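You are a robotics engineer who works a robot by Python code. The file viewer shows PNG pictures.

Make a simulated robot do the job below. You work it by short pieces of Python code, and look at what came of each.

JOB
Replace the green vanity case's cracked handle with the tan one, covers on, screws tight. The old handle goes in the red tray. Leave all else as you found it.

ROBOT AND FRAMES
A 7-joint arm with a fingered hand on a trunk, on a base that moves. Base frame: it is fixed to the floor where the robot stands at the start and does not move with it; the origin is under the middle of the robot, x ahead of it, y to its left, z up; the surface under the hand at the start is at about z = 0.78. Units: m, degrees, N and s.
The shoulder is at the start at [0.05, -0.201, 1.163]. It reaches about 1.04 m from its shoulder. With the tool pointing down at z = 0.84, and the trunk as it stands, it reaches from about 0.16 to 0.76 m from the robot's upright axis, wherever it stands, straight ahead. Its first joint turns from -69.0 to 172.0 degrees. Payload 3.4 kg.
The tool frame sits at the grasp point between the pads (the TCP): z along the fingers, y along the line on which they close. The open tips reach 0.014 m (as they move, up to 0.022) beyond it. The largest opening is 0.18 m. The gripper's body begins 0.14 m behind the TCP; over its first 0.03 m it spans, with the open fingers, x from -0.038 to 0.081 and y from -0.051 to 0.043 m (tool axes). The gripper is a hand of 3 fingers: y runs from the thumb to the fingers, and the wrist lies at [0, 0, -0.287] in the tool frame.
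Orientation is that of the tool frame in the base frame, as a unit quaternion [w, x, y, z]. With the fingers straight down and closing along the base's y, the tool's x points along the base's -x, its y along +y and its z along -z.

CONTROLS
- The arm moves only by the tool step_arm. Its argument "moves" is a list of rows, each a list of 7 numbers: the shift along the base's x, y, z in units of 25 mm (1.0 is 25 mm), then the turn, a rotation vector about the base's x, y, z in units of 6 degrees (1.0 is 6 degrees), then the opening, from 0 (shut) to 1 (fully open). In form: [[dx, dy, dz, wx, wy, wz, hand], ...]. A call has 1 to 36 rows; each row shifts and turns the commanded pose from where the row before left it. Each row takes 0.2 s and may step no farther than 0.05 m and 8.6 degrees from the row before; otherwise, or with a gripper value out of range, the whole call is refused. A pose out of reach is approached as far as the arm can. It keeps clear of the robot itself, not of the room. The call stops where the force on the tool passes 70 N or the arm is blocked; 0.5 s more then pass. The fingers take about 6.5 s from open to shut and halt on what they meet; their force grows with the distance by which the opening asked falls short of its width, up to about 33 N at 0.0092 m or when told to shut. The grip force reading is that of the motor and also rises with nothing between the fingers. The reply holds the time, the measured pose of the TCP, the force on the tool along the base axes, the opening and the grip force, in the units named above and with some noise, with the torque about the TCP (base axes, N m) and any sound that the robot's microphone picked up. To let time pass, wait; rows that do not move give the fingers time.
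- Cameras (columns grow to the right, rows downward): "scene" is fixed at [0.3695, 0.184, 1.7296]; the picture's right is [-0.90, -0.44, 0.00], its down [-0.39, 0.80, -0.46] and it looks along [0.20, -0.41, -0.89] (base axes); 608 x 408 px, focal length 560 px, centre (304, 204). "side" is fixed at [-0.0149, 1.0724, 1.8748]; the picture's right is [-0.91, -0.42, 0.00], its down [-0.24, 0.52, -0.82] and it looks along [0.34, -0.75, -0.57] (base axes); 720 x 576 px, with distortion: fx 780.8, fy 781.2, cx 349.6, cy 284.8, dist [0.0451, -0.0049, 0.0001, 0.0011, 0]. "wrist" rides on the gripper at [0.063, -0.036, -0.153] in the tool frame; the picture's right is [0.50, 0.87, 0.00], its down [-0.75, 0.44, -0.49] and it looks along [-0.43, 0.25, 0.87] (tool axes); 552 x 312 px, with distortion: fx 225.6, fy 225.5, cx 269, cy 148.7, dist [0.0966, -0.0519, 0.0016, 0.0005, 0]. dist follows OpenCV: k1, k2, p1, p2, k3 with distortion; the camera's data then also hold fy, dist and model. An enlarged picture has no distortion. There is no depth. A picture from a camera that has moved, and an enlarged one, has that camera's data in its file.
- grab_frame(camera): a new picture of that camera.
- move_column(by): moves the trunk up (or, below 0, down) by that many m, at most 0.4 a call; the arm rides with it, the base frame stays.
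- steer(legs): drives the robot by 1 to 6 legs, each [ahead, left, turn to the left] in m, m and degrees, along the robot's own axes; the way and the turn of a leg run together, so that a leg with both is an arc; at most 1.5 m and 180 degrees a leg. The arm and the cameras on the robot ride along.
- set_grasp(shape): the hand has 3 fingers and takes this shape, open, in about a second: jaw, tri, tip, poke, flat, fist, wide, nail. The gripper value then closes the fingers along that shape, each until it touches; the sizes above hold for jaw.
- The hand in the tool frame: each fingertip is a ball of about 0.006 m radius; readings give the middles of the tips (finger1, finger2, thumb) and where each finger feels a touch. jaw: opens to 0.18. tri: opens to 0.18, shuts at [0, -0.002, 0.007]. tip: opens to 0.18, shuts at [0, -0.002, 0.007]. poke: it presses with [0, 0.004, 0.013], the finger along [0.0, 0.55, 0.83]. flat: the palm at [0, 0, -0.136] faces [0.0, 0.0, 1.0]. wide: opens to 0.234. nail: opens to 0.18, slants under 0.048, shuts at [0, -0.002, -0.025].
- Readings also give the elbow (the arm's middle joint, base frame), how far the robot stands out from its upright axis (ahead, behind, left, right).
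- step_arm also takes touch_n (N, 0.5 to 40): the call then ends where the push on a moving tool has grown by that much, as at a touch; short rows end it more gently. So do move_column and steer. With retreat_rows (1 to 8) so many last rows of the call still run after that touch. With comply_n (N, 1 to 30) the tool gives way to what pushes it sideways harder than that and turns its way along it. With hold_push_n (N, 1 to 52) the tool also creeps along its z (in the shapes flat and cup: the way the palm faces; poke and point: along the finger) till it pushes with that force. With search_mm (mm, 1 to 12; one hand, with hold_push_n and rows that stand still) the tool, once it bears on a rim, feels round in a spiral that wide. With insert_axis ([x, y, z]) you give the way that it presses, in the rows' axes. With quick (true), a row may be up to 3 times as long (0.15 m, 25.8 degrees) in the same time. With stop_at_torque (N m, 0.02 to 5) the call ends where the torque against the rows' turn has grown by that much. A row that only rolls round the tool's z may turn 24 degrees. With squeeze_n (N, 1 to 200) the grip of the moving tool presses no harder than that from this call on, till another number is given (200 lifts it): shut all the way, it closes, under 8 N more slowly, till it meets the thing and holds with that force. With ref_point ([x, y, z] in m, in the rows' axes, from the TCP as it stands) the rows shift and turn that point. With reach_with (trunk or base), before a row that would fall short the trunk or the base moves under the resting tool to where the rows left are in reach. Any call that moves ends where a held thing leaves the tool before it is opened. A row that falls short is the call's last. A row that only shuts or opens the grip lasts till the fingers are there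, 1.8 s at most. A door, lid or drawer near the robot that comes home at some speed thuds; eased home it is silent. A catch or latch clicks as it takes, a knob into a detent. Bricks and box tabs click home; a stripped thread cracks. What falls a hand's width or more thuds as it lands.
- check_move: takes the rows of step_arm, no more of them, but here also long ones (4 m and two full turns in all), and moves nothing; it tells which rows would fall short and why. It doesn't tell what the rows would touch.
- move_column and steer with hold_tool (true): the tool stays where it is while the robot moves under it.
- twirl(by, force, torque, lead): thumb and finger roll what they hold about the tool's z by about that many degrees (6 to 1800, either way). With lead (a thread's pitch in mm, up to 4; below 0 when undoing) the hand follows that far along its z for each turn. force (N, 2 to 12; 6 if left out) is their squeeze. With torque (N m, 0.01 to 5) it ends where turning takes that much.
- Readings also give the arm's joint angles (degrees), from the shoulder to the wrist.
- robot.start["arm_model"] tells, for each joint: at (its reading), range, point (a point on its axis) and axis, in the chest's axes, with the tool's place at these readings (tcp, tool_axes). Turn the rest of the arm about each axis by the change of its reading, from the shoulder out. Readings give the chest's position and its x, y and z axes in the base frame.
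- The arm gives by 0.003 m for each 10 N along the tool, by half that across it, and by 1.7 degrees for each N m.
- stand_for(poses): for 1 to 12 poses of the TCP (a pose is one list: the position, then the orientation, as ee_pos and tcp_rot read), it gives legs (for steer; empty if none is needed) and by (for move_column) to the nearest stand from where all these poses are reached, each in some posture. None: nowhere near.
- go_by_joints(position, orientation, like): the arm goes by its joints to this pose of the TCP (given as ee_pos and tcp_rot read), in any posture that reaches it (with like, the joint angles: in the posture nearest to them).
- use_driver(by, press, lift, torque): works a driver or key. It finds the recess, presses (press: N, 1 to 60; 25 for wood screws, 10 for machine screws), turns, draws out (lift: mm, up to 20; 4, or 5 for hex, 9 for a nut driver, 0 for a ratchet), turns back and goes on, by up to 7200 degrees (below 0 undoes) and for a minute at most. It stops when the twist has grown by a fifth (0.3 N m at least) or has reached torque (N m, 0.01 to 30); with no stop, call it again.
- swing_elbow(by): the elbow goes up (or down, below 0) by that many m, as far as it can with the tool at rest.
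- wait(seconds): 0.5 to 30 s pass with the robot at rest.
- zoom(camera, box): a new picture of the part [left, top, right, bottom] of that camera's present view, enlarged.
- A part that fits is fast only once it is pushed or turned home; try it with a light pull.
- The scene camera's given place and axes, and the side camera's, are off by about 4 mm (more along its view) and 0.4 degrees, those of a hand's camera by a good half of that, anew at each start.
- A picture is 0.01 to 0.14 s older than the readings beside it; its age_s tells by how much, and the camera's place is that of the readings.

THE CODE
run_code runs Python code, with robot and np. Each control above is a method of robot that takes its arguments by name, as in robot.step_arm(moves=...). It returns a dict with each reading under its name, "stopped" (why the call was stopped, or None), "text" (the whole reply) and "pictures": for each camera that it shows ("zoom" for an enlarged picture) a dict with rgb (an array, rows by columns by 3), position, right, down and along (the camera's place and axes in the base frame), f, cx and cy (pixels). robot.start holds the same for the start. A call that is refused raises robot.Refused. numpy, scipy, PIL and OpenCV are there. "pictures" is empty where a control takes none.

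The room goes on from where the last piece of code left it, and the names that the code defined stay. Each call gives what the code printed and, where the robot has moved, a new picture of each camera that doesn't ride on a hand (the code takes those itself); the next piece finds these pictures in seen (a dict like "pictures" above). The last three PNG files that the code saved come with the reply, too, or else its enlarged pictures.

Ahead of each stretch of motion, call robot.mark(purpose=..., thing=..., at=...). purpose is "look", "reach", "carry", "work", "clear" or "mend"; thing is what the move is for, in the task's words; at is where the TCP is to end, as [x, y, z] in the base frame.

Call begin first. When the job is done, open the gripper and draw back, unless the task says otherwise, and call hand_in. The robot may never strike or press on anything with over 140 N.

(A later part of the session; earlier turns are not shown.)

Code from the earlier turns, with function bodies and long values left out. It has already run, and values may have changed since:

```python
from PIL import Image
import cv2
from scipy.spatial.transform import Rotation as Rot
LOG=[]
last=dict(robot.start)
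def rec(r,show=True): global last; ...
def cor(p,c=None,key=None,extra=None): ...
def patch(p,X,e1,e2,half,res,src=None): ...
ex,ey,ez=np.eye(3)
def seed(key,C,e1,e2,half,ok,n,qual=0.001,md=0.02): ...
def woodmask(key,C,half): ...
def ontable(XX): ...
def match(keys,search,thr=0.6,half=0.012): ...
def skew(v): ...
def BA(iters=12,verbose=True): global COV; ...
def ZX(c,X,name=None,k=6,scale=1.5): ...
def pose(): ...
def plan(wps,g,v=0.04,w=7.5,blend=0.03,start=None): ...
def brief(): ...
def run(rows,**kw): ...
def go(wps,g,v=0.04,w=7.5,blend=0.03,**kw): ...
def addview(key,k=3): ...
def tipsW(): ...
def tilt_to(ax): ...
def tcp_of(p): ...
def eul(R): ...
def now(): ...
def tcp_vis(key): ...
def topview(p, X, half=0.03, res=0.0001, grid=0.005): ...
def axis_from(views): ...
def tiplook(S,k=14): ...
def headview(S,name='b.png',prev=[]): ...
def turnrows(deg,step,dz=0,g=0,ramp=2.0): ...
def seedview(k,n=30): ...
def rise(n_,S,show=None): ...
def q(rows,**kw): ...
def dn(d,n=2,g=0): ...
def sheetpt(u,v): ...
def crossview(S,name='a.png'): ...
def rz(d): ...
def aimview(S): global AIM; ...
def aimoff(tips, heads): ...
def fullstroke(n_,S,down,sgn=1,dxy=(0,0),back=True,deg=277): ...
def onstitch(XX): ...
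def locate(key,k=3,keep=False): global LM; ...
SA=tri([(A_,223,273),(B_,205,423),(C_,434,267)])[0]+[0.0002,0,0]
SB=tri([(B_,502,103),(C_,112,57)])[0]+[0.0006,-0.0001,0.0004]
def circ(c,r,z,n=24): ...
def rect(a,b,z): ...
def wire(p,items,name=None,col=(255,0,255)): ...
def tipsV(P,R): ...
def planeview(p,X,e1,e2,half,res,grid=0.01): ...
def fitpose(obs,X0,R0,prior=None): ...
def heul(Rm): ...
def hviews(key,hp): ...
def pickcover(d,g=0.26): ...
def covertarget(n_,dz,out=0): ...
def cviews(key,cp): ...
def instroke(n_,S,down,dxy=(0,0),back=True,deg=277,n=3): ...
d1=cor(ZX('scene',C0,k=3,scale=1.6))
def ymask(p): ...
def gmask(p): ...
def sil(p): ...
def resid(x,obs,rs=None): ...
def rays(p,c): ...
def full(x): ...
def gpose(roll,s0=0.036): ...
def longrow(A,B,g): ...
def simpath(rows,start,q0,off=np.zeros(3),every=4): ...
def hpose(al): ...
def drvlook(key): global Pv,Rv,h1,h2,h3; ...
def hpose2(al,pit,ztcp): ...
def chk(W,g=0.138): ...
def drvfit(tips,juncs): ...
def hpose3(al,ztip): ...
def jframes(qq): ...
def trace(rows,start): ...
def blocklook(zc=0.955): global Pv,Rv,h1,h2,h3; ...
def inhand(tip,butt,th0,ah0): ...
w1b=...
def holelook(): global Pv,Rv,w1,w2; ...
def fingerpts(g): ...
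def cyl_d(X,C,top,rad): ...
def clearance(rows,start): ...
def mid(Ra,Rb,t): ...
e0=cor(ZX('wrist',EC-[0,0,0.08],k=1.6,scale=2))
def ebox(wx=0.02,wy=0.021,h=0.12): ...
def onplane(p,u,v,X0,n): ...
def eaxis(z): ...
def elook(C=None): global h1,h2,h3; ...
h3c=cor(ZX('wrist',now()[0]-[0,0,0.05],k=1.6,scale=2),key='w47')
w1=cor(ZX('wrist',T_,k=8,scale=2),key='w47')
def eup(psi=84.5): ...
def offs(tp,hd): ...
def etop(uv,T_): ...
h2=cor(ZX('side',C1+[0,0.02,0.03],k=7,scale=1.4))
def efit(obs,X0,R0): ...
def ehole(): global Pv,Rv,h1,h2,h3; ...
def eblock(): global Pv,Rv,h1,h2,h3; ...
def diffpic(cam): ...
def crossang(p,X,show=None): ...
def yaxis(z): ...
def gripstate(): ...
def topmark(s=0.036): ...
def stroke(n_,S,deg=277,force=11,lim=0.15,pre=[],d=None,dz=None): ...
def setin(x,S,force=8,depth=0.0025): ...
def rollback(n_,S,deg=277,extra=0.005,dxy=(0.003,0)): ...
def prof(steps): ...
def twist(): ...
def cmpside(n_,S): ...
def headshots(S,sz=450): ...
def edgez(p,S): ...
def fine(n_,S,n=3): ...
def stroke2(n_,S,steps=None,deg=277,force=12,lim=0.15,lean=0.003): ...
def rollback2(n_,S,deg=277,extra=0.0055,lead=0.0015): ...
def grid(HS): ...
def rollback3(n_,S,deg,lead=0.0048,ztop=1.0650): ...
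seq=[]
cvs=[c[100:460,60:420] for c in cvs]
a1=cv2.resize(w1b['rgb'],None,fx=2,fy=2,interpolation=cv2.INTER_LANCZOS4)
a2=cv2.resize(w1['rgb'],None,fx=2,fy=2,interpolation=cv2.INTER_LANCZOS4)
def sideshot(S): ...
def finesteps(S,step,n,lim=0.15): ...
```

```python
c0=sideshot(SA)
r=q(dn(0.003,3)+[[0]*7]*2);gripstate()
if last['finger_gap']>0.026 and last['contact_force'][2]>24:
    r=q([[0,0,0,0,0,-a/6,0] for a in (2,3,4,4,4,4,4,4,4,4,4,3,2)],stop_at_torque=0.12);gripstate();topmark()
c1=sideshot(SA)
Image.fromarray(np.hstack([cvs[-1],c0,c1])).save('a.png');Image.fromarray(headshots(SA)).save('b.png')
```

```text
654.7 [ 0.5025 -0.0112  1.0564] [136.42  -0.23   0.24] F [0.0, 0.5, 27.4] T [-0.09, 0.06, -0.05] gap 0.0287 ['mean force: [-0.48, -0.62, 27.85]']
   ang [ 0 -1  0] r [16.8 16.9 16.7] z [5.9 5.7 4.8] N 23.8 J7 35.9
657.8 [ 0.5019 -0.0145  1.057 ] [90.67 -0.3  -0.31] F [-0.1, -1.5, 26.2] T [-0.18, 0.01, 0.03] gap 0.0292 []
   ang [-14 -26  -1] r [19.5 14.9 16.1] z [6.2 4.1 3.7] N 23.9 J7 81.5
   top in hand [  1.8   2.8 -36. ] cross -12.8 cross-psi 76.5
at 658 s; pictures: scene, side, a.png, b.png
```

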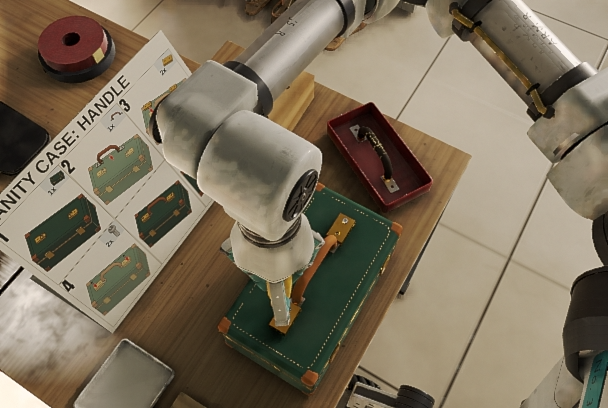

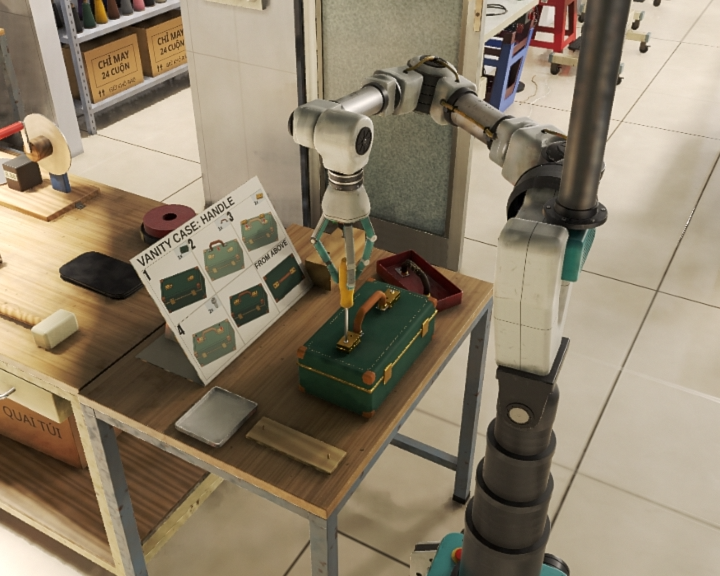

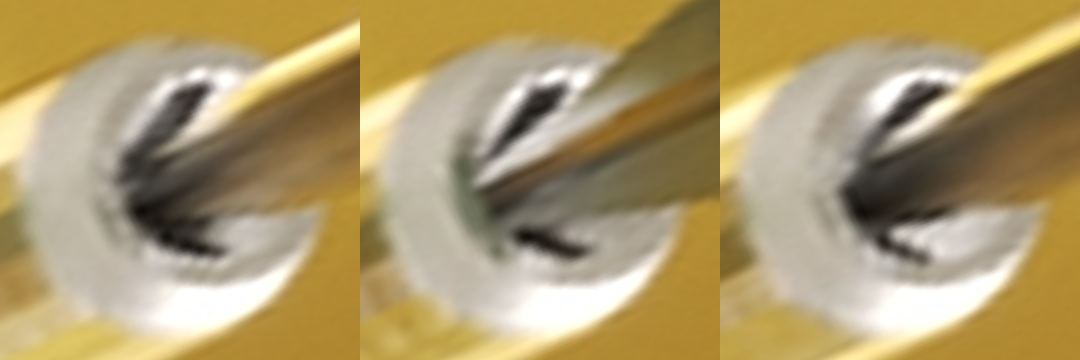

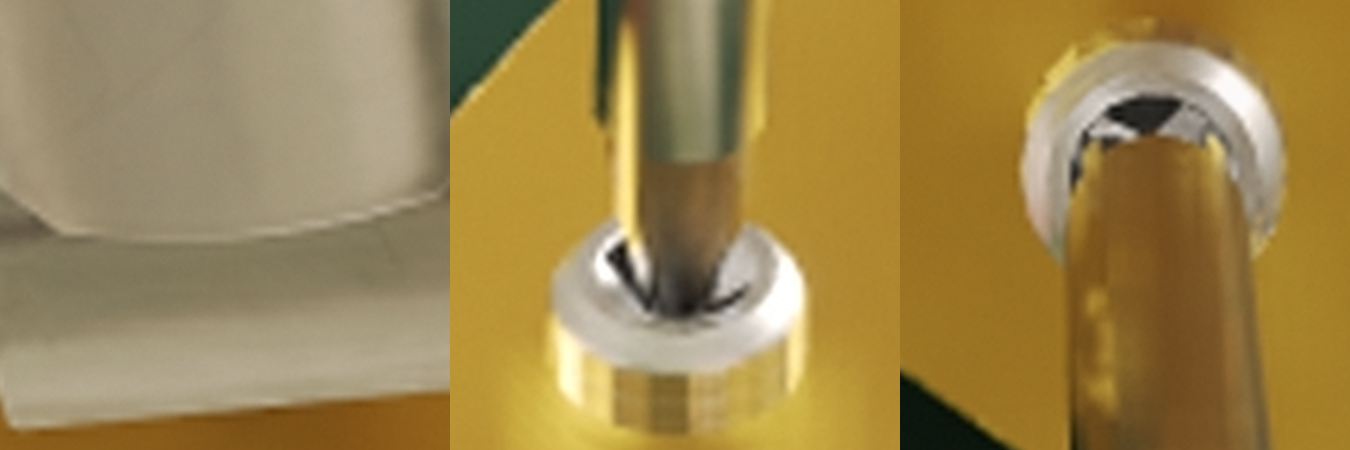

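```python
def srpatch(cam,X,half=0.009,res=0.00003,n=6,k=14):
    acc=0
    for i in range(n):
        z=cor(ZX(cam,X+np.random.uniform(-0.002,0.002,3),k=k,scale=1))
        d=X-z['position'];d/=np.linalg.norm(d);e1=np.cross(d,ez);e1/=np.linalg.norm(e1)
        acc=acc+patch(z,X,e1,-ez,half,res,src=z['rgb']).astype(np.float32)
    return (acc/n).astype(np.uint8)
SR={'seated27':srpatch('side',SA+[0,0,0.003])}
r=q([[0,0,0.0014/0.025,0,0,a/6,0] for a in (2,3,4,3,2)]+[[0]*7]*2,squeeze_n=18);gripstate();topmark()
SR['seated12']=srpatch('side',SA+[0,0,0.003]);c2=sideshot(SA)
Image.fromarray(np.hstack([c1,c2])).save('a.png');Image.fromarray(np.hstack([SR['seated27'],SR['seated12']])).save('b.png')
```

```text
659.2 [ 0.5033 -0.0131  1.0571] [104.28  -0.14  -0.3 ] F [0.4, -0.7, 12.0] T [-0.09, 0.03, -0.05] gap 0.029 ['mean force: [0.22, -0.82, 12.25]']
   ang [-14 -24   2] r [19.5 14.2 16. ] z [6.2 5.  4.7] N 18.0 J7 67.9
   top in hand [  2.7   1.8 -36. ] cross -0.1 cross-psi 75.6
at 659 s; pictures: scene, side, a.png, b.png
```

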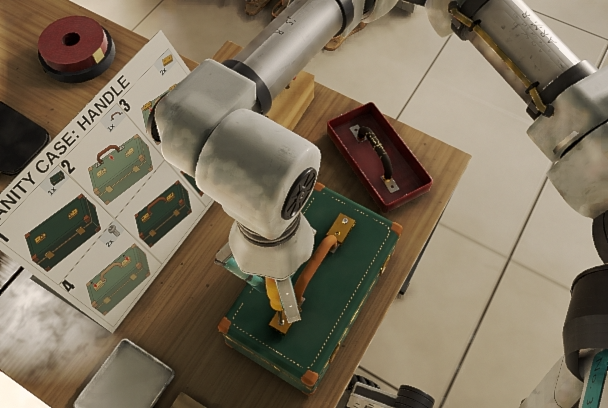

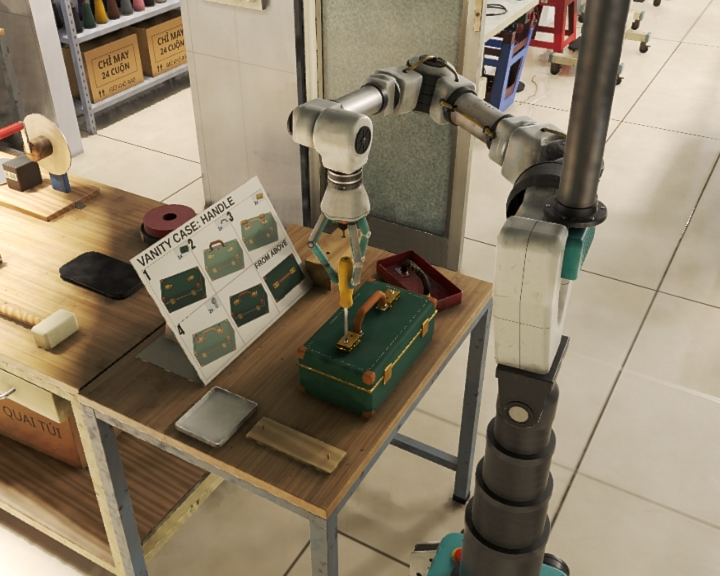

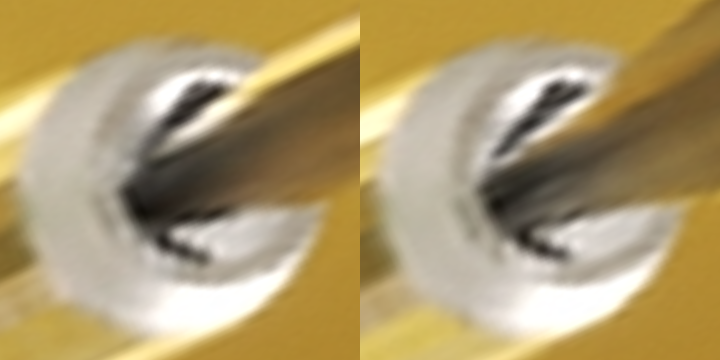

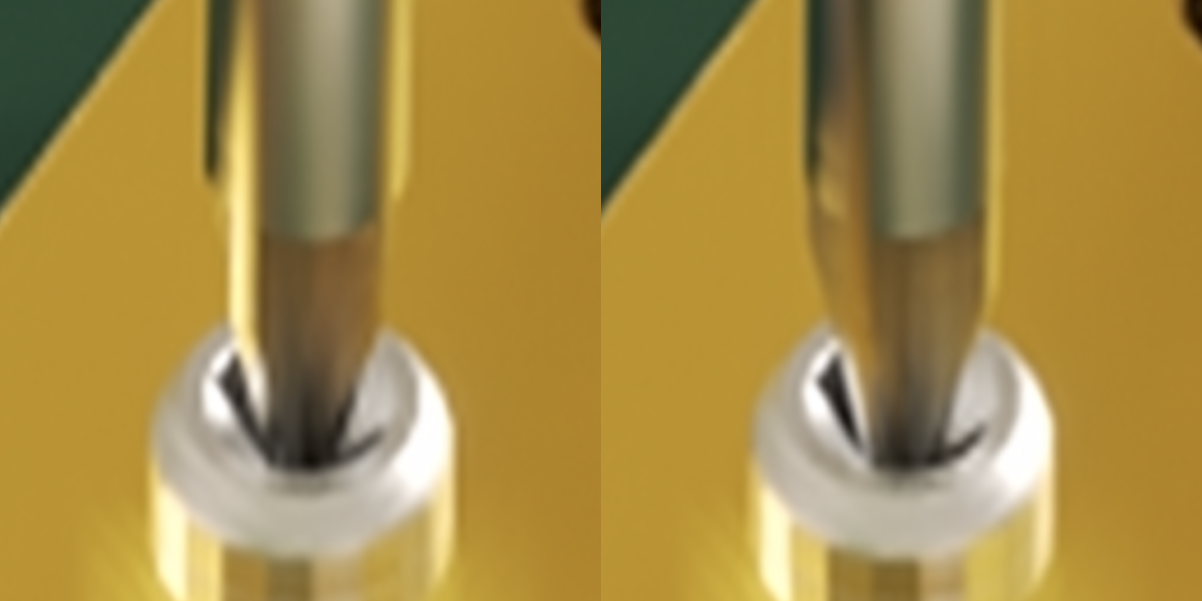

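```python
cv=[sideshot(SA)];p0=eul(now()[1])[0]
for i in range(4):
    left=22-(p0-eul(now()[1])[0])
    if left<2: break
    n=int(round(left/1.5))
    r=q([[0,0,0,0,0,-left/n/6,0]]*n,stop_at_torque=0.02 if i==0 else 0.03);gripstate();topmark();cv.append(sideshot(SA))
    f=np.array(last['fingertips']);a=(np.degrees(np.arctan2(f[:,1],f[:,0]))-[30,150,-90])
    if a.sum()<-50: break
Image.fromarray(np.hstack(cv)).save('a.png')
```

```text
662.1 [ 0.5039 -0.0141  1.0586] [90.55 -0.12 -0.31] F [-0.4, -1.3, 3.0] T [-0.06, -0.01, -0.01] gap 0.0287 ['stopped in row 10: the torque grew by the amount asked; the commanded pose is now the measured one']
   ang [-18 -24   2] r [20.5 14.2 16. ] z [7.1 5.  4.7] N 18.2 J7 81.5
   top in hand [  3.5   1.6 -36. ] cross -11.9 cross-psi 77.6
663.7 [ 0.5034 -0.0139  1.0567] [82.64 -0.35 -0.2 ] F [-0.6, 0.5, 2.5] T [-0.08, 0.02, -0.01] gap 0.0287 []
   ang [-18 -24   2] r [20.5 14.2 16. ] z [7.1 5.  4.7] N 17.7 J7 89.7
   top in hand [  3.3   1.2 -36. ] cross -20.1 cross-psi 77.3
at 664 s; pictures: scene, side, a.png
```

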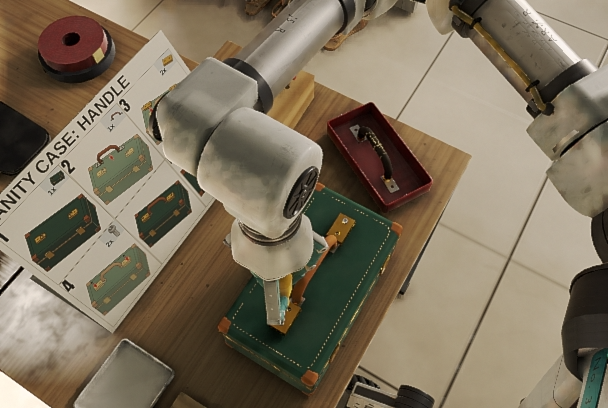

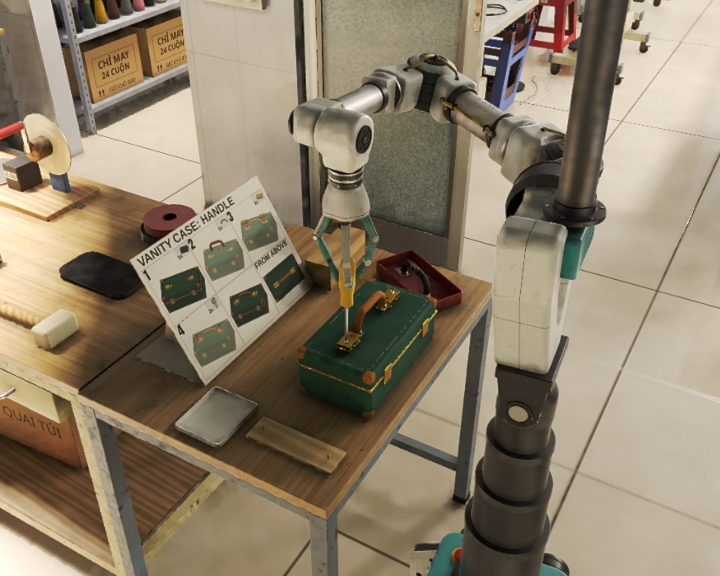

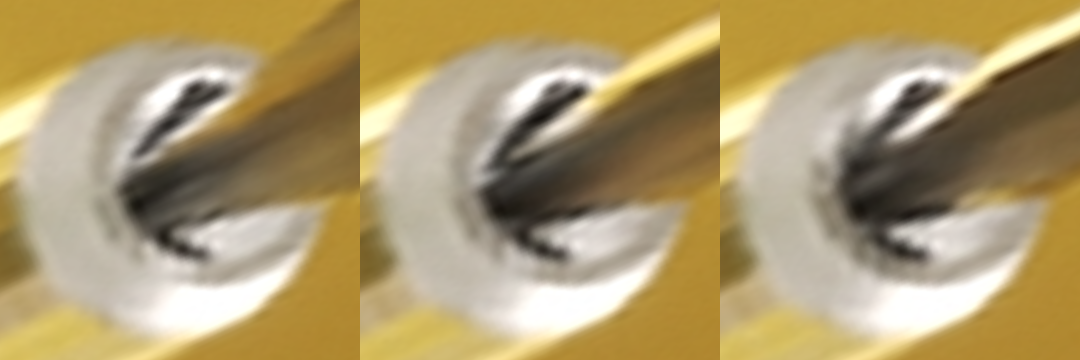

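```python
for i in list(range(4,14))+list(range(23,35))+list(range(98,104))+list(range(148,171))+list(range(195,len(LOG))):
    l=LOG[i];f=np.array(l['fingertips']);qn=l['tcp_rot'];R_=Rot.from_quat([qn[1],qn[2],qn[3],qn[0]]).as_matrix()
    print(i,l['time_s'],round(eul(R_)[0]),'Fz',l['contact_force'][2],'Tz',l['torque'][2],'ang',(np.degrees(np.arctan2(f[:,1],f[:,0]))-[30,150,-90]).round().astype(int),'r',(np.hypot(f[:,0],f[:,1])*1000).round(1),l['gripper_force'])
```

```text
4 11.1 84 Fz -0.5 Tz 0.01 ang [ 0 -4 -3] r [17.3 15.4 15.1] 33.3
5 14.9 84 Fz -0.4 Tz 0.01 ang [ 0  0 -3] r [17.3 15.7 15.1] 33.0
6 16.3 85 Fz -1.3 Tz 0.0 ang [ 0 -3 -3] r [17.3 15.4 15.1] 33.4
7 16.3 85 Fz -1.2 Tz 0.04 ang [ 0 -3 -3] r [17.3 15.4 15.1] 33.0
8 17.6 85 Fz 10.8 Tz 0.03 ang [ 2 -2 -3] r [17.4 16.5 15.1] 33.3
9 19.7 130 Fz 8.1 Tz 0.01 ang [ 2  1 -2] r [17.4 16.2 15.1] 33.3
10 24.2 -80 Fz 7.6 Tz 0.01 ang [-2  1  1] r [16.6 16.2 16.4] 33.2
11 26.5 -81 Fz 8.5 Tz -0.01 ang [-2  4  1] r [16.6 15.6 16.4] 32.4
12 30.2 7 Fz -0.4 Tz -0.02 ang [-1  4  1] r [16.7 15.6 16.5] 33.4
13 36.9 7 Fz -0.9 Tz 0.01 ang [1 4 1] r [17.3 15.6 16.5] 33.3
23 85.7 -84 Fz 6.2 Tz -0.03 ang [1 0 1] r [17.3 16.  16. ] 32.5
24 90.8 85 Fz -0.9 Tz 0.01 ang [1 0 1] r [17.3 16.  16. ] 33.2
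25 92.7 85 Fz 3.3 Tz 0.01 ang [1 0 1] r [17.3 16.  16. ] 33.1
26 93.6 90 Fz 4.9 Tz 0.02 ang [1 0 1] r [17.3 16.  16. ] 33.3
27 94.5 94 Fz 6.2 Tz -0.08 ang [1 0 1] r [17.3 16.  16. ] 32.8
28 95.4 99 Fz 5.0 Tz -0.01 ang [1 0 1] r [17.3 16.  16. ] 33.1
29 97.1 85 Fz 14.7 Tz 0.02 ang [2 0 1] r [16.8 16.  16. ] 33.2
30 98.0 91 Fz 14.6 Tz -0.03 ang [2 0 1] r [16.8 16.  16. ] 32.6
31 98.9 98 Fz 13.8 Tz 0.02 ang [0 0 1] r [17.6 16.  16. ] 32.7
32 102.0 -47 Fz 14.6 Tz -0.05 ang [-1  0  1] r [15.7 16.  16. ] 33.6
33 105.9 36 Fz -1.0 Tz -0.01 ang [-1  0  1] r [15.7 16.  16. ] 32.4
34 110.0 -47 Fz 11.2 Tz -0.02 ang [-1  0  1] r [15.7 16.  16. ] 33.2
98 265.3 85 Fz -0.1 Tz -0.05 ang [ 3 -5 -3] r [17.9 17.4 13. ] 32.9
99 272.4 -94 Fz -0.4 Tz -0.02 ang [ 3 -5 -3] r [17.9 17.4 13. ] 33.1
100 273.6 -94 Fz -0.2 Tz -0.01 ang [ 3 -4 -1] r [17.9 17.  13.2] 33.1
101 274.8 -94 Fz 3.9 Tz 0.0 ang [ 3 -4 -1] r [17.9 17.  13.2] 32.9
102 278.4 -11 Fz 7.8 Tz 0.0 ang [ 3 -4 -1] r [17.9 17.  13.2] 33.2
103 282.3 -94 Fz 0.2 Tz -0.04 ang [-115 -145  179] r [12.1 16.8  4.9] 32.7
148 503.8 8 Fz 12.0 Tz 0.0 ang [-2  1  0] r [16.6 16.7 18.6] 15.8
149 507.3 -165 Fz -1.4 Tz 0.03 ang [-1  0 -1] r [16.3 16.3 17.1] 15.5
150 508.6 -165 Fz 11.8 Tz -0.01 ang [-1 -2 -1] r [16.3 15.3 17.1] 16.2
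151 511.2 135 Fz 10.6 Tz -0.01 ang [ 0 -2  1] r [17.3 15.3 18.2] 15.9
152 513.2 117 Fz 8.9 Tz -0.03 ang [ 0 -2  1] r [17.3 15.3 18.2] 16.7
153 514.9 102 Fz 10.4 Tz 0.01 ang [-1 -2  1] r [15.9 15.3 18.2] 16.7
154 516.3 87 Fz 9.9 Tz -0.01 ang [-3 -2  1] r [17.1 15.3 18.2] 15.9
155 518.0 72 Fz 9.6 Tz 0.01 ang [ 1 -2  1] r [16.1 15.3 18.2] 15.8
156 519.6 48 Fz 9.8 Tz 0.01 ang [-2 -2  1] r [16.8 15.3 18.2] 16.4
157 521.5 24 Fz 9.2 Tz 0.0 ang [-2 -2  1] r [16.8 15.3 18.2] 15.7
158 523.2 0 Fz 9.9 Tz 0.02 ang [ 1 -2  1] r [15.8 15.3 18.2] 16.3
159 524.7 -20 Fz 10.0 Tz 0.02 ang [ 1 -2  1] r [15.8 15.3 18.2] 16.0
160 528.2 167 Fz -0.7 Tz 0.01 ang [1 1 1] r [15.8 17.3 18.2] 16.1
161 529.5 -179 Fz 7.0 Tz 0.01 ang [ 1 -2  0] r [15.8 16.6 17.1] 24.4
162 530.3 -179 Fz 18.5 Tz -0.02 ang [ 2 -2  3] r [16.1 16.6 15.9] 24.5
163 531.4 169 Fz 18.1 Tz 0.01 ang [ 2 -2  3] r [16.1 16.7 15.9] 23.8
164 532.8 157 Fz 18.1 Tz 0.01 ang [-1 -2  3] r [17.  16.7 15.9] 24.2
165 534.1 145 Fz 17.9 Tz 0.01 ang [ 1 -2  3] r [16.8 16.7 15.9] 24.6
166 535.6 125 Fz 17.4 Tz -0.01 ang [ 3 -2  3] r [16.7 16.7 15.9] 23.9
167 537.1 105 Fz 17.2 Tz -0.01 ang [ 3 -2  3] r [16.7 16.7 15.9] 23.2
168 538.6 85 Fz 18.2 Tz 0.01 ang [ 3 -2  3] r [16.7 16.7 15.9] 24.2
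169 540.3 65 Fz 17.7 Tz 0.01 ang [ 3 -2  3] r [16.7 16.7 15.9] 23.6
170 546.5 -93 Fz -0.3 Tz -0.02 ang [-3 -1  0] r [16.5 15.9 16.9] 16.3
195 608.0 142 Fz -0.6 Tz -0.01 ang [ 2 -2  1] r [17.  15.8 17.3] 16.1
196 609.3 142 Fz 5.7 Tz 0.0 ang [ 2 -5  1] r [17.  16.3 17.3] 15.8
197 611.2 142 Fz 13.9 Tz -0.01 ang [-2 -3  3] r [17.4 16.  16.3] 24.0
198 613.9 104 Fz 19.2 Tz 0.03 ang [ 4 -4  3] r [16.4 16.9 16.3] 24.4
199 617.0 56 Fz 20.2 Tz -0.03 ang [ 4 -4  3] r [16.4 16.9 16.3] 23.7
200 619.9 8 Fz 19.4 Tz 0.03 ang [ 4 -4  3] r [16.4 16.9 16.3] 24.1
201 622.8 48 Fz 21.8 Tz -0.01 ang [ 4 -4  3] r [16.4 16.9 16.3] 23.7
202 627.7 23 Fz 18.7 Tz 0.02 ang [-3 -5  3] r [17.2 16.2 16.3] 23.9
203 628.2 23 Fz 18.4 Tz 0.01 ang [-3 -5  3] r [17.2 16.2 16.3] 23.8
204 628.7 23 Fz 18.3 Tz 0.04 ang [-3 -5  3] r [17.2 16.2 16.3] 24.6
205 629.2 23 Fz 18.9 Tz -0.01 ang [-3 -5  3] r [17.2 16.2 16.3] 23.8
206 629.7 23 Fz 19.7 Tz 0.01 ang [-3 -5  3] r [17.2 16.2 16.3] 24.2
207 630.2 23 Fz 19.0 Tz -0.01 ang [-3 -5  3] r [17.2 16.2 16.3] 23.6
208 630.7 23 Fz 19.0 Tz 0.0 ang [-3 -5  3] r [17.2 16.2 16.3] 24.0
209 634.9 -111 Fz -0.1 Tz 0.02 ang [-2 -5  0] r [16.8 16.2 16.5] 15.8
210 635.9 -111 Fz 5.6 Tz -0.01 ang [-2 -3  0] r [16.8 16.5 16.5] 16.6
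211 637.6 -111 Fz 19.2 Tz -0.06 ang [-2 -4  0] r [17.  15.2 16.7] 24.2
212 639.4 163 Fz 16.6 Tz -0.02 ang [-2 -4  0] r [17.  15.2 16.7] 24.0
213 641.4 124 Fz 22.3 Tz 0.03 ang [-2 -4  0] r [17.  15.2 16.7] 24.0
214 642.0 122 Fz 21.5 Tz 0.03 ang [-2 -4  0] r [17.  15.2 16.7] 24.2
215 642.9 119 Fz 22.7 Tz 0.01 ang [-2 -4  0] r [17.  15.2 16.7] 23.8
216 643.5 118 Fz 22.7 Tz 0.01 ang [-2 -4  0] r [17.  15.2 16.7] 23.7
217 644.3 116 Fz 21.1 Tz 0.06 ang [-2 -4  0] r [17.  15.2 16.7] 23.9
218 644.9 114 Fz 22.6 Tz 0.05 ang [-2 -4  0] r [17.  15.2 16.7] 23.8
219 645.7 112 Fz 20.9 Tz 0.02 ang [-2 -4  0] r [17.  15.2 16.7] 24.5
220 646.3 110 Fz 22.1 Tz 0.02 ang [-2 -4  0] r [17.  15.2 16.7] 23.9
221 646.8 108 Fz 22.6 Tz 0.0 ang [-2 -4  0] r [17.  15.2 16.7] 23.9
222 647.5 106 Fz 22.3 Tz 0.0 ang [-2 -4  0] r [17.  15.2 16.7] 24.0
223 648.7 122 Fz 21.8 Tz -0.05 ang [-2 -4  0] r [17.  15.2 16.7] 23.9
224 649.3 124 Fz 20.9 Tz -0.05 ang [-2 -4  0] r [17.  15.2 16.7] 24.4
225 650.1 126 Fz 21.9 Tz -0.08 ang [-2 -4  0] r [17.  15.2 16.7] 23.6
226 651.0 128 Fz 20.0 Tz -0.02 ang [ 0 -1  0] r [16.8 16.9 16.7] 24.0
227 651.7 130 Fz 20.9 Tz -0.03 ang [ 0 -1  0] r [16.8 16.9 16.7] 24.4
228 652.4 132 Fz 21.5 Tz -0.02 ang [ 0 -1  0] r [16.8 16.9 16.7] 23.9
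229 652.9 134 Fz 21.8 Tz -0.02 ang [ 0 -1  0] r [16.8 16.9 16.7] 24.6
230 653.6 136 Fz 21.2 Tz -0.07 ang [ 0 -1  0] r [16.8 16.9 16.7] 23.8
231 654.7 136 Fz 27.4 Tz -0.05 ang [ 0 -1  0] r [16.8 16.9 16.7] 23.8
232 657.8 91 Fz 26.2 Tz 0.03 ang [-14 -26  -1] r [19.5 14.9 16.1] 23.9
233 659.2 104 Fz 12.0 Tz -0.05 ang [-14 -24   2] r [19.5 14.2 16. ] 18.0
234 662.1 91 Fz 3.0 Tz -0.01 ang [-18 -24   2] r [20.5 14.2 16. ] 18.2
235 663.7 83 Fz 2.5 Tz -0.01 ang [-18 -24   2] r [20.5 14.2 16. ] 17.7
at 664 s; pictures: none, as the robot has not moved
```

```python
SR['light3']=srpatch('side',SA+[0,0,0.003])
Image.fromarray(np.hstack([SR['seated27'],SR['seated12'],SR['light3']])).save('a.png');Image.fromarray(headshots(SA)).save('b.png')
```

```text
at 664 s; pictures: a.png, b.png
```

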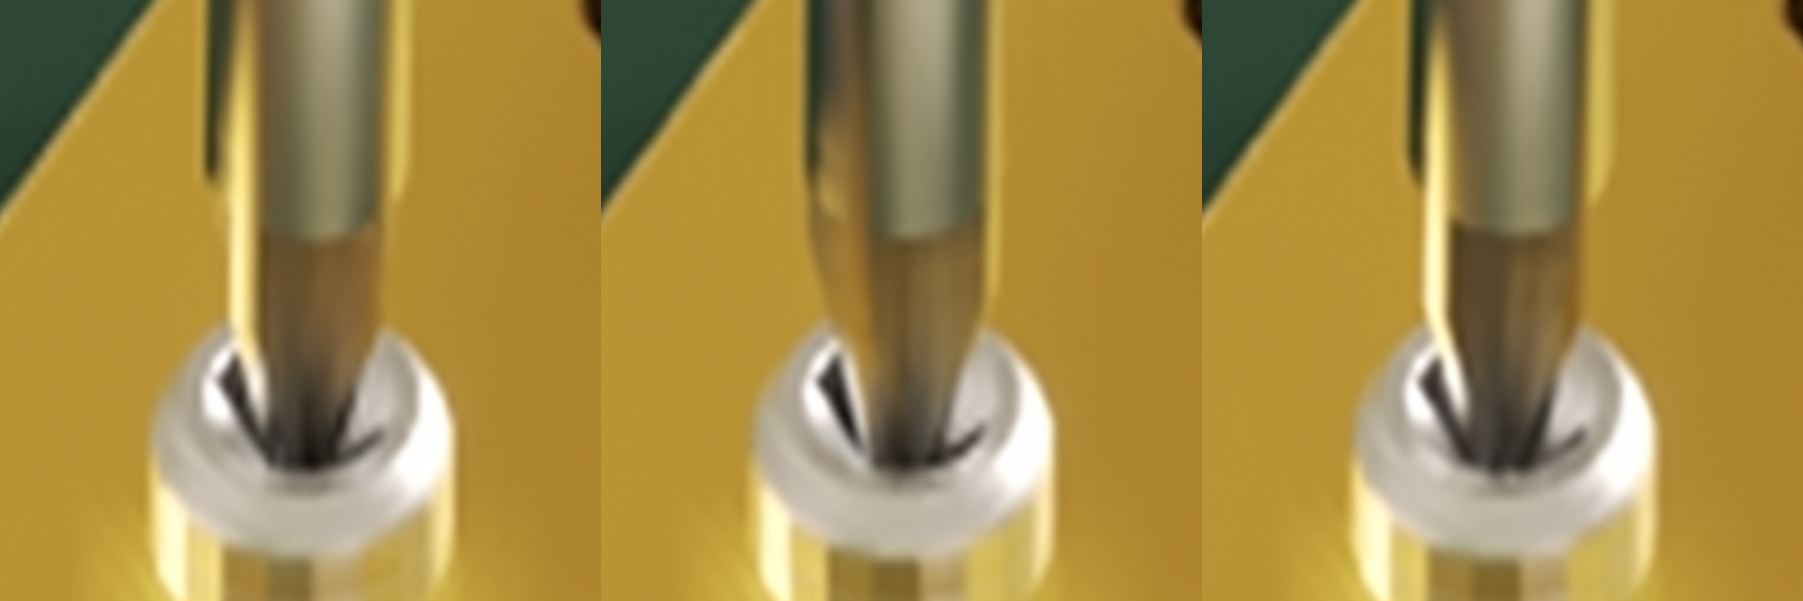

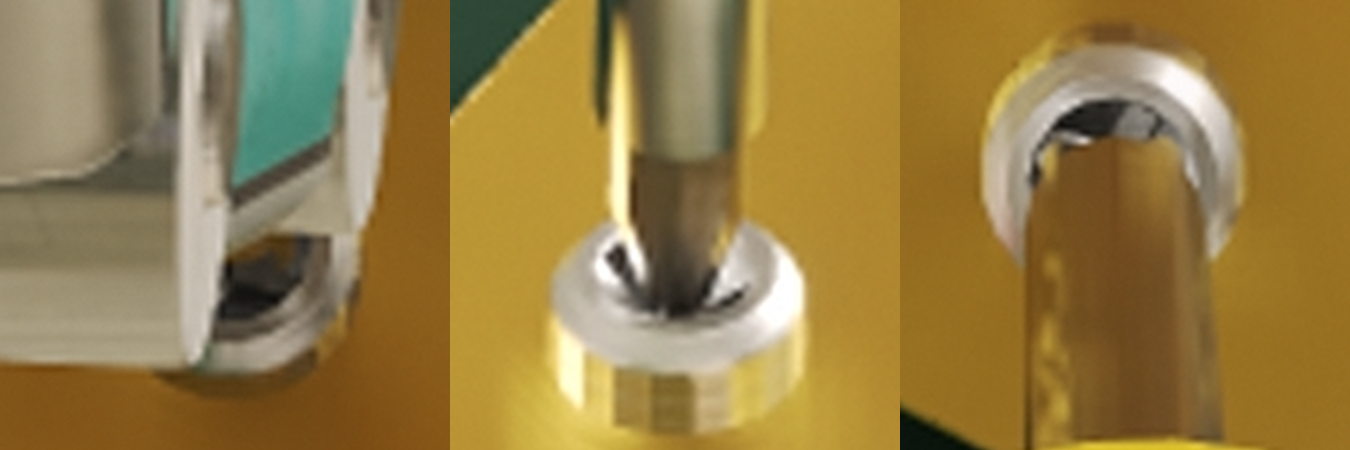

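```python
r=q([[0]*7]*3,squeeze_n=11);gripstate();topmark()
```

```text
664.8 [ 0.5039 -0.014   1.057 ] [82.61 -0.37 -0.15] F [-0.4, -0.4, 3.6] T [-0.04, 0.02, -0.01] gap 0.0281 ['mean force: [-0.13, -0.45, 3.1]']
   ang [-18 -25   0] r [20.5 15.5 17.1] z [7.1 5.4 4.5] N 11.0 J7 89.6
   top in hand [  3.1   0.2 -36. ] cross -22.0 cross-psi 75.4
at 665 s; pictures: scene, side, 2816_zoom.png
```

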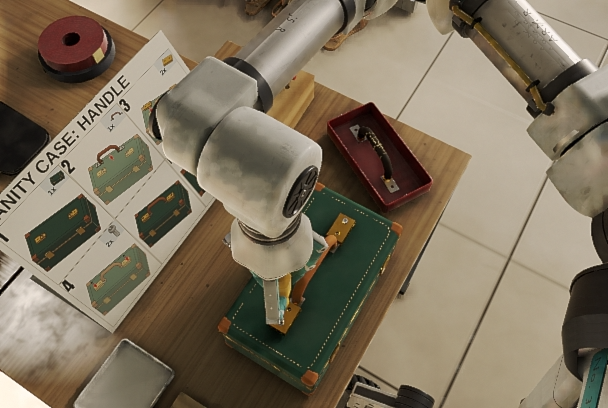

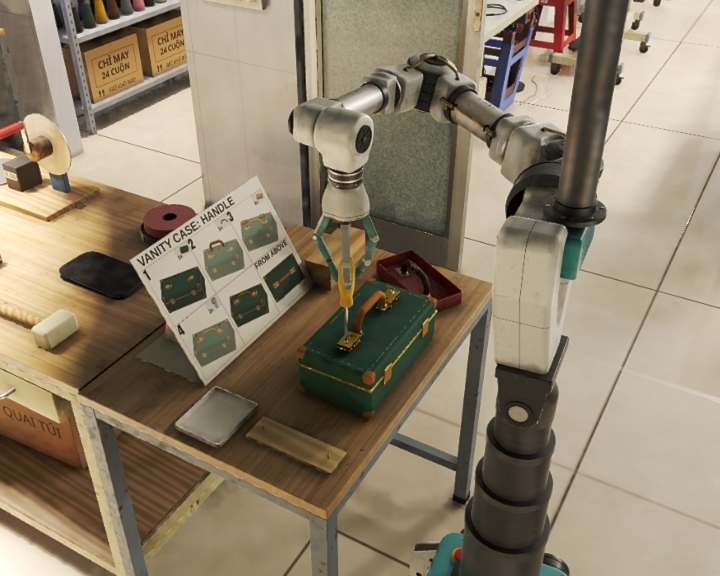

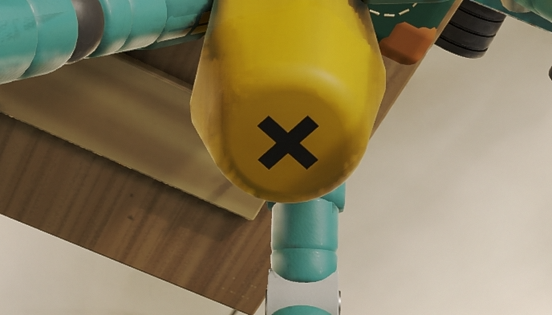

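```python
print(w1b['rgb'].shape,w1b['f'],w1b['position'],h3c['rgb'].shape,e0['rgb'].shape)
a=cv2.resize(w1b['rgb'][60:380,400:800],None,fx=2.5,fy=2.5,interpolation=cv2.INTER_LANCZOS4)
b=cv2.resize(w1['rgb'][170:490,380:780],None,fx=2.5,fy=2.5,interpolation=cv2.INTER_LANCZOS4)
Image.fromarray(np.hstack([a,b])[:,100:1900]).save('a.png')
Image.fromarray(e0['rgb']).save('b.png');Image.fromarray(h2['rgb']).save('c.png')
```

```text
(630, 1104, 3) 2758.6 [ 0.6996 -0.2408  1.1074] (630, 1104, 3) (630, 1104, 3)
at 665 s; pictures: a.png, b.png, c.png
```

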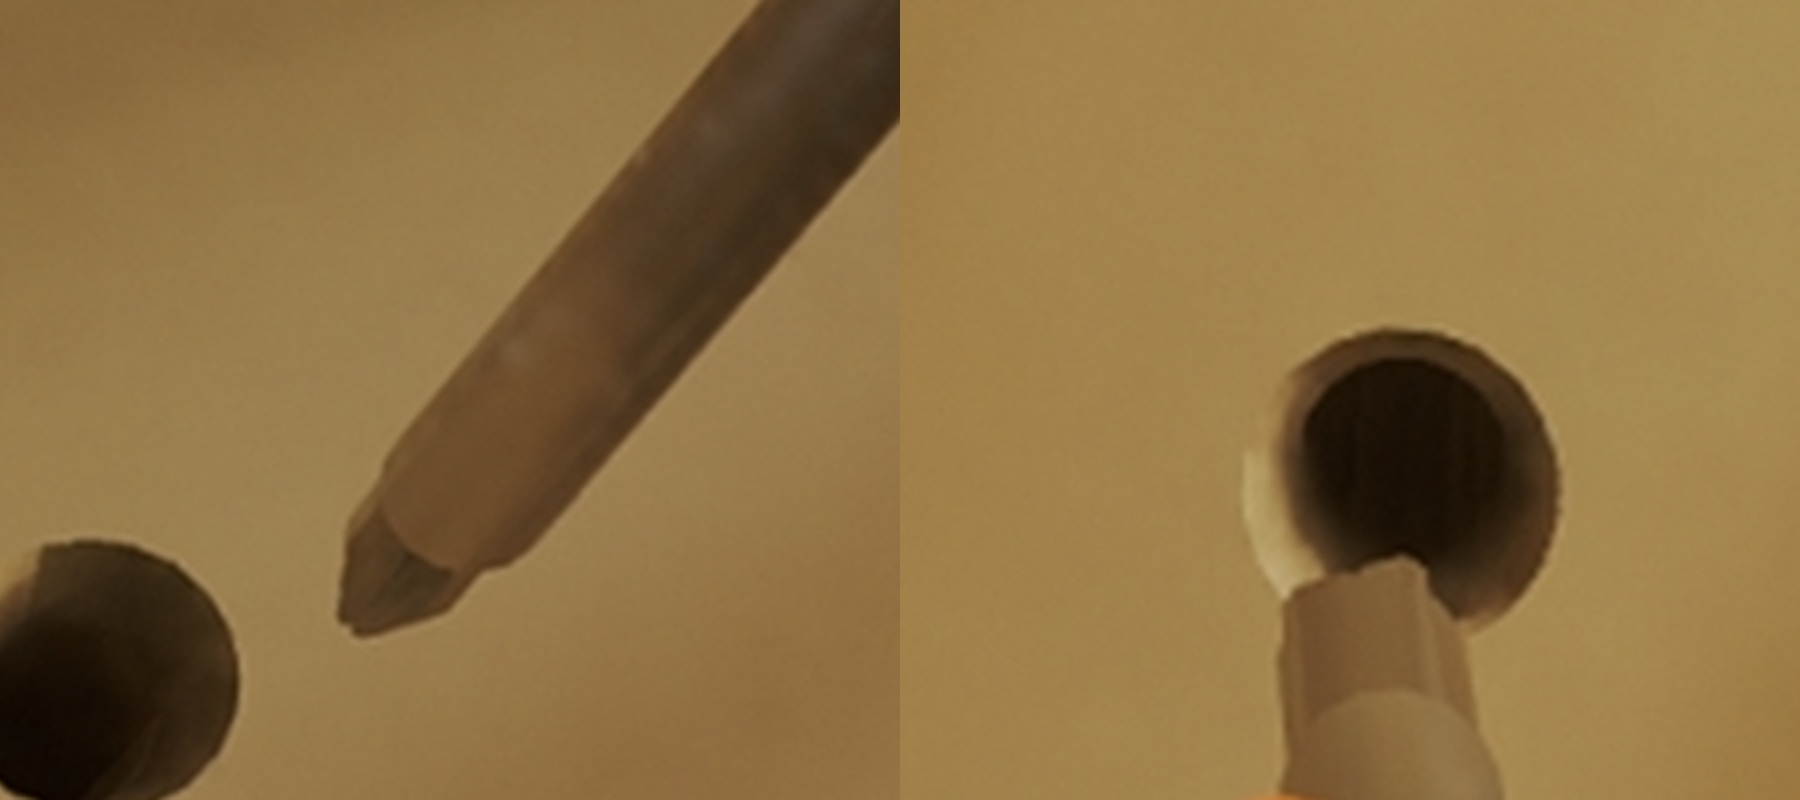

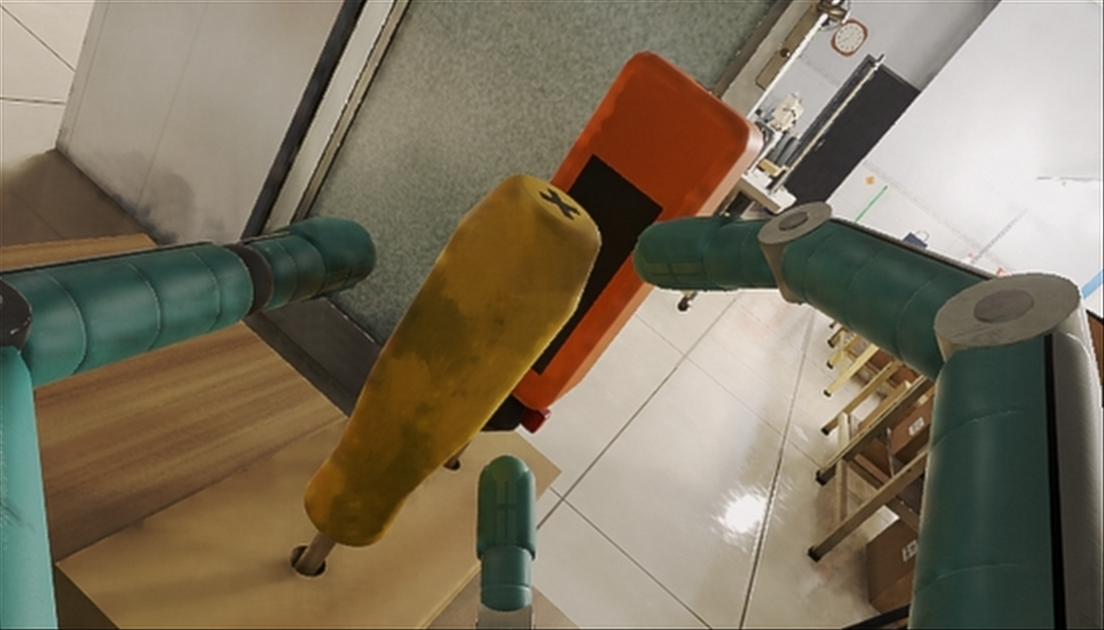

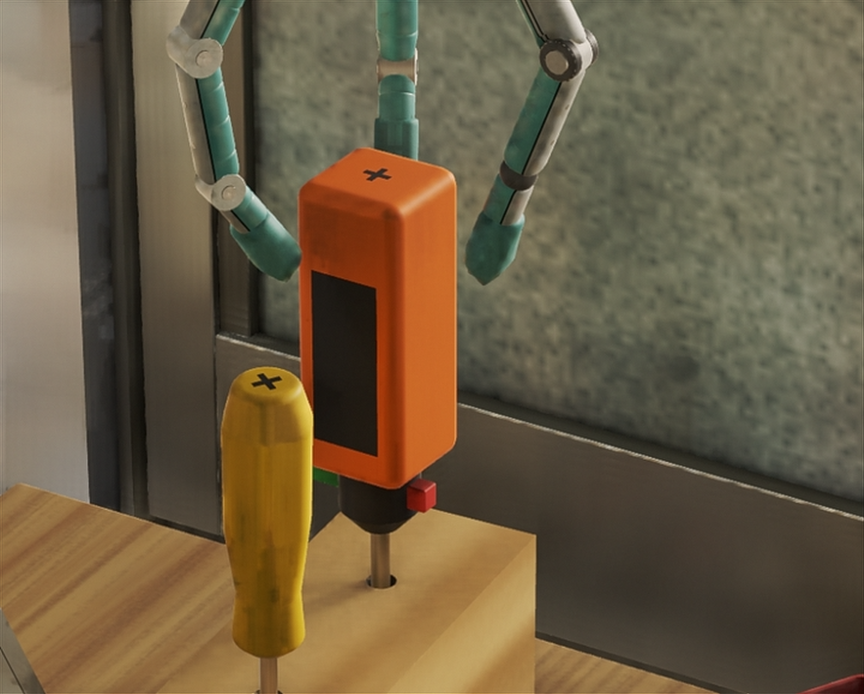

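```python
def srtop(cam,X,half=0.006,res=0.000015,n=14,k=14):
    acc=0
    for i in range(n):
        z=cor(ZX(cam,X+np.random.uniform(-0.004,0.004,3),k=k*np.random.uniform(0.8,1.2),scale=1))
        acc=acc+patch(z,X,np.array([0,-1.,0]),np.array([-1.,0,0]),half,res,src=z['rgb']).astype(np.float32)
    v=X-z['position'];print(cam,v[:2]/-v[2])
    a=acc/n;a=a+1.0*(a-cv2.GaussianBlur(a,(0,0),0.0002/res))
    return np.clip(a,0,255).astype(np.uint8)
Image.fromarray(np.hstack([srtop('scene',SB),srtop('side',SB)])).save('a.png')
```

```text
scene [ 0.1397 -0.4754]
side [ 0.5188 -1.3252]
at 665 s; pictures: a.png
```

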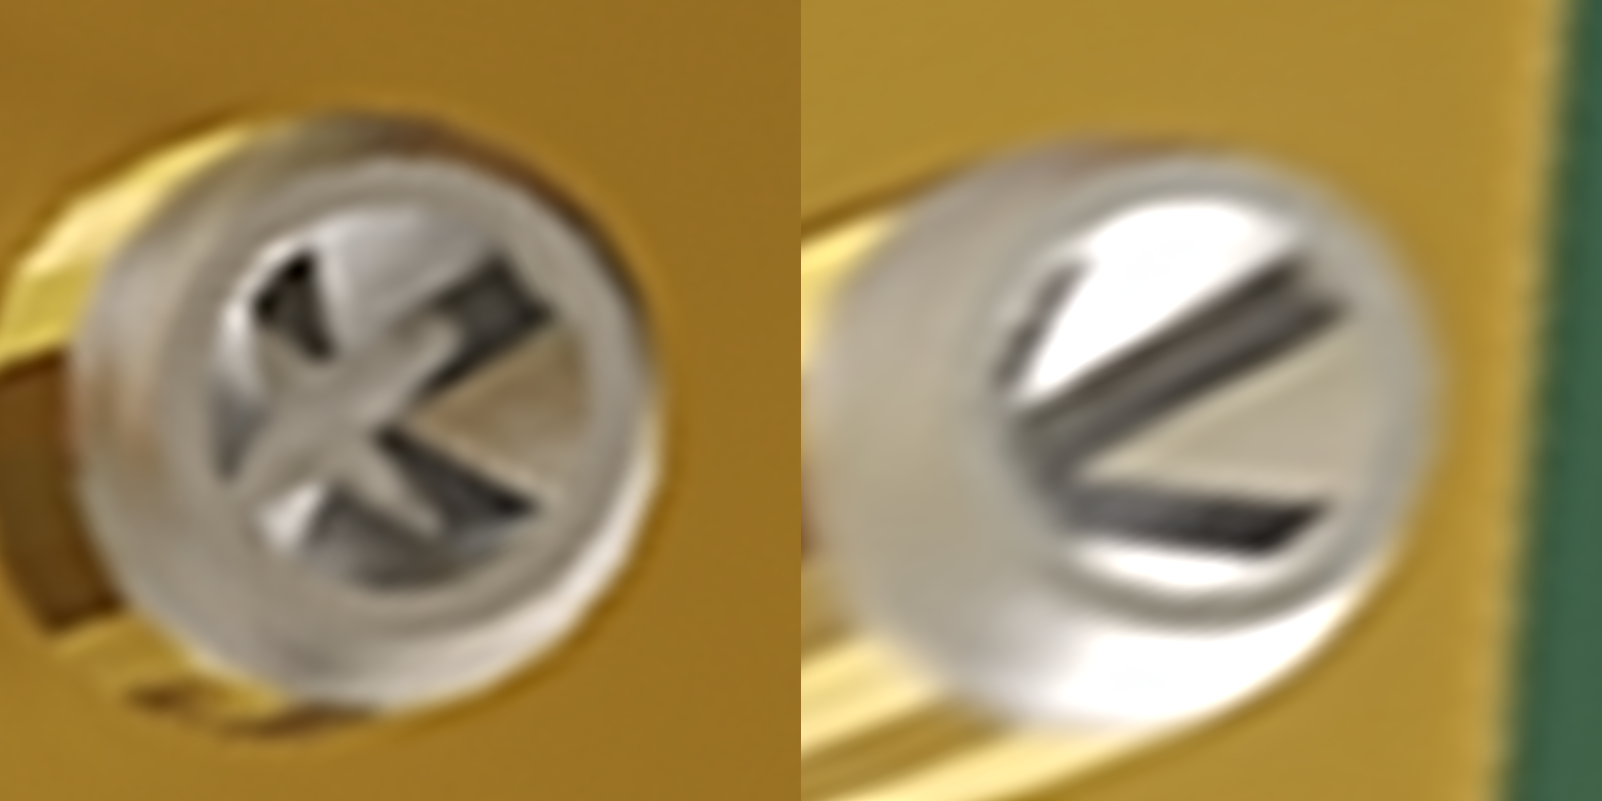

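```python
robot.mark(purpose='clear',thing='screwdriver out of the left screw',at=[0.504,-0.014,1.075])
r=q([[0,0,a/0.025,0,0,0,0] for a in (0.003,0.006,0.006,0.003)],squeeze_n=13);gripstate();topmark()
P,R=now();X=P+R@np.array([0,0,0.152]);print(X)
SR['free']=srpatch('side',SA+[0,0,0.018],n=12);SR['headA']=srpatch('side',SA+[0,0,0.003],n=12)
Image.fromarray(np.hstack([SR['seated27'],SR['headA'],SR['free']])).save('a.png')
Image.fromarray(np.hstack([srtop('wrist',SA),srtop('side',SA)])).save('b.png')
```

```text
666.0 [ 0.5017 -0.0144  1.0752] [82.6  -0.22  0.  ] F [-0.3, 0.2, -0.9] T [0.0, 0.0, 0.01] gap 0.0264 []
   ang [-18 -24   0] r [20.5 14.  17.1] z [7.1 6.2 5.6] N 13.3 J7 89.4
   top in hand [  4.   0. -36.] cross -21.3 cross-psi 76.1
[ 0.5023 -0.0144  0.9232]
wrist [-0.0742  0.2155]
side [ 0.5366 -1.1225]
at 666 s; pictures: scene, side, a.png, b.png
```

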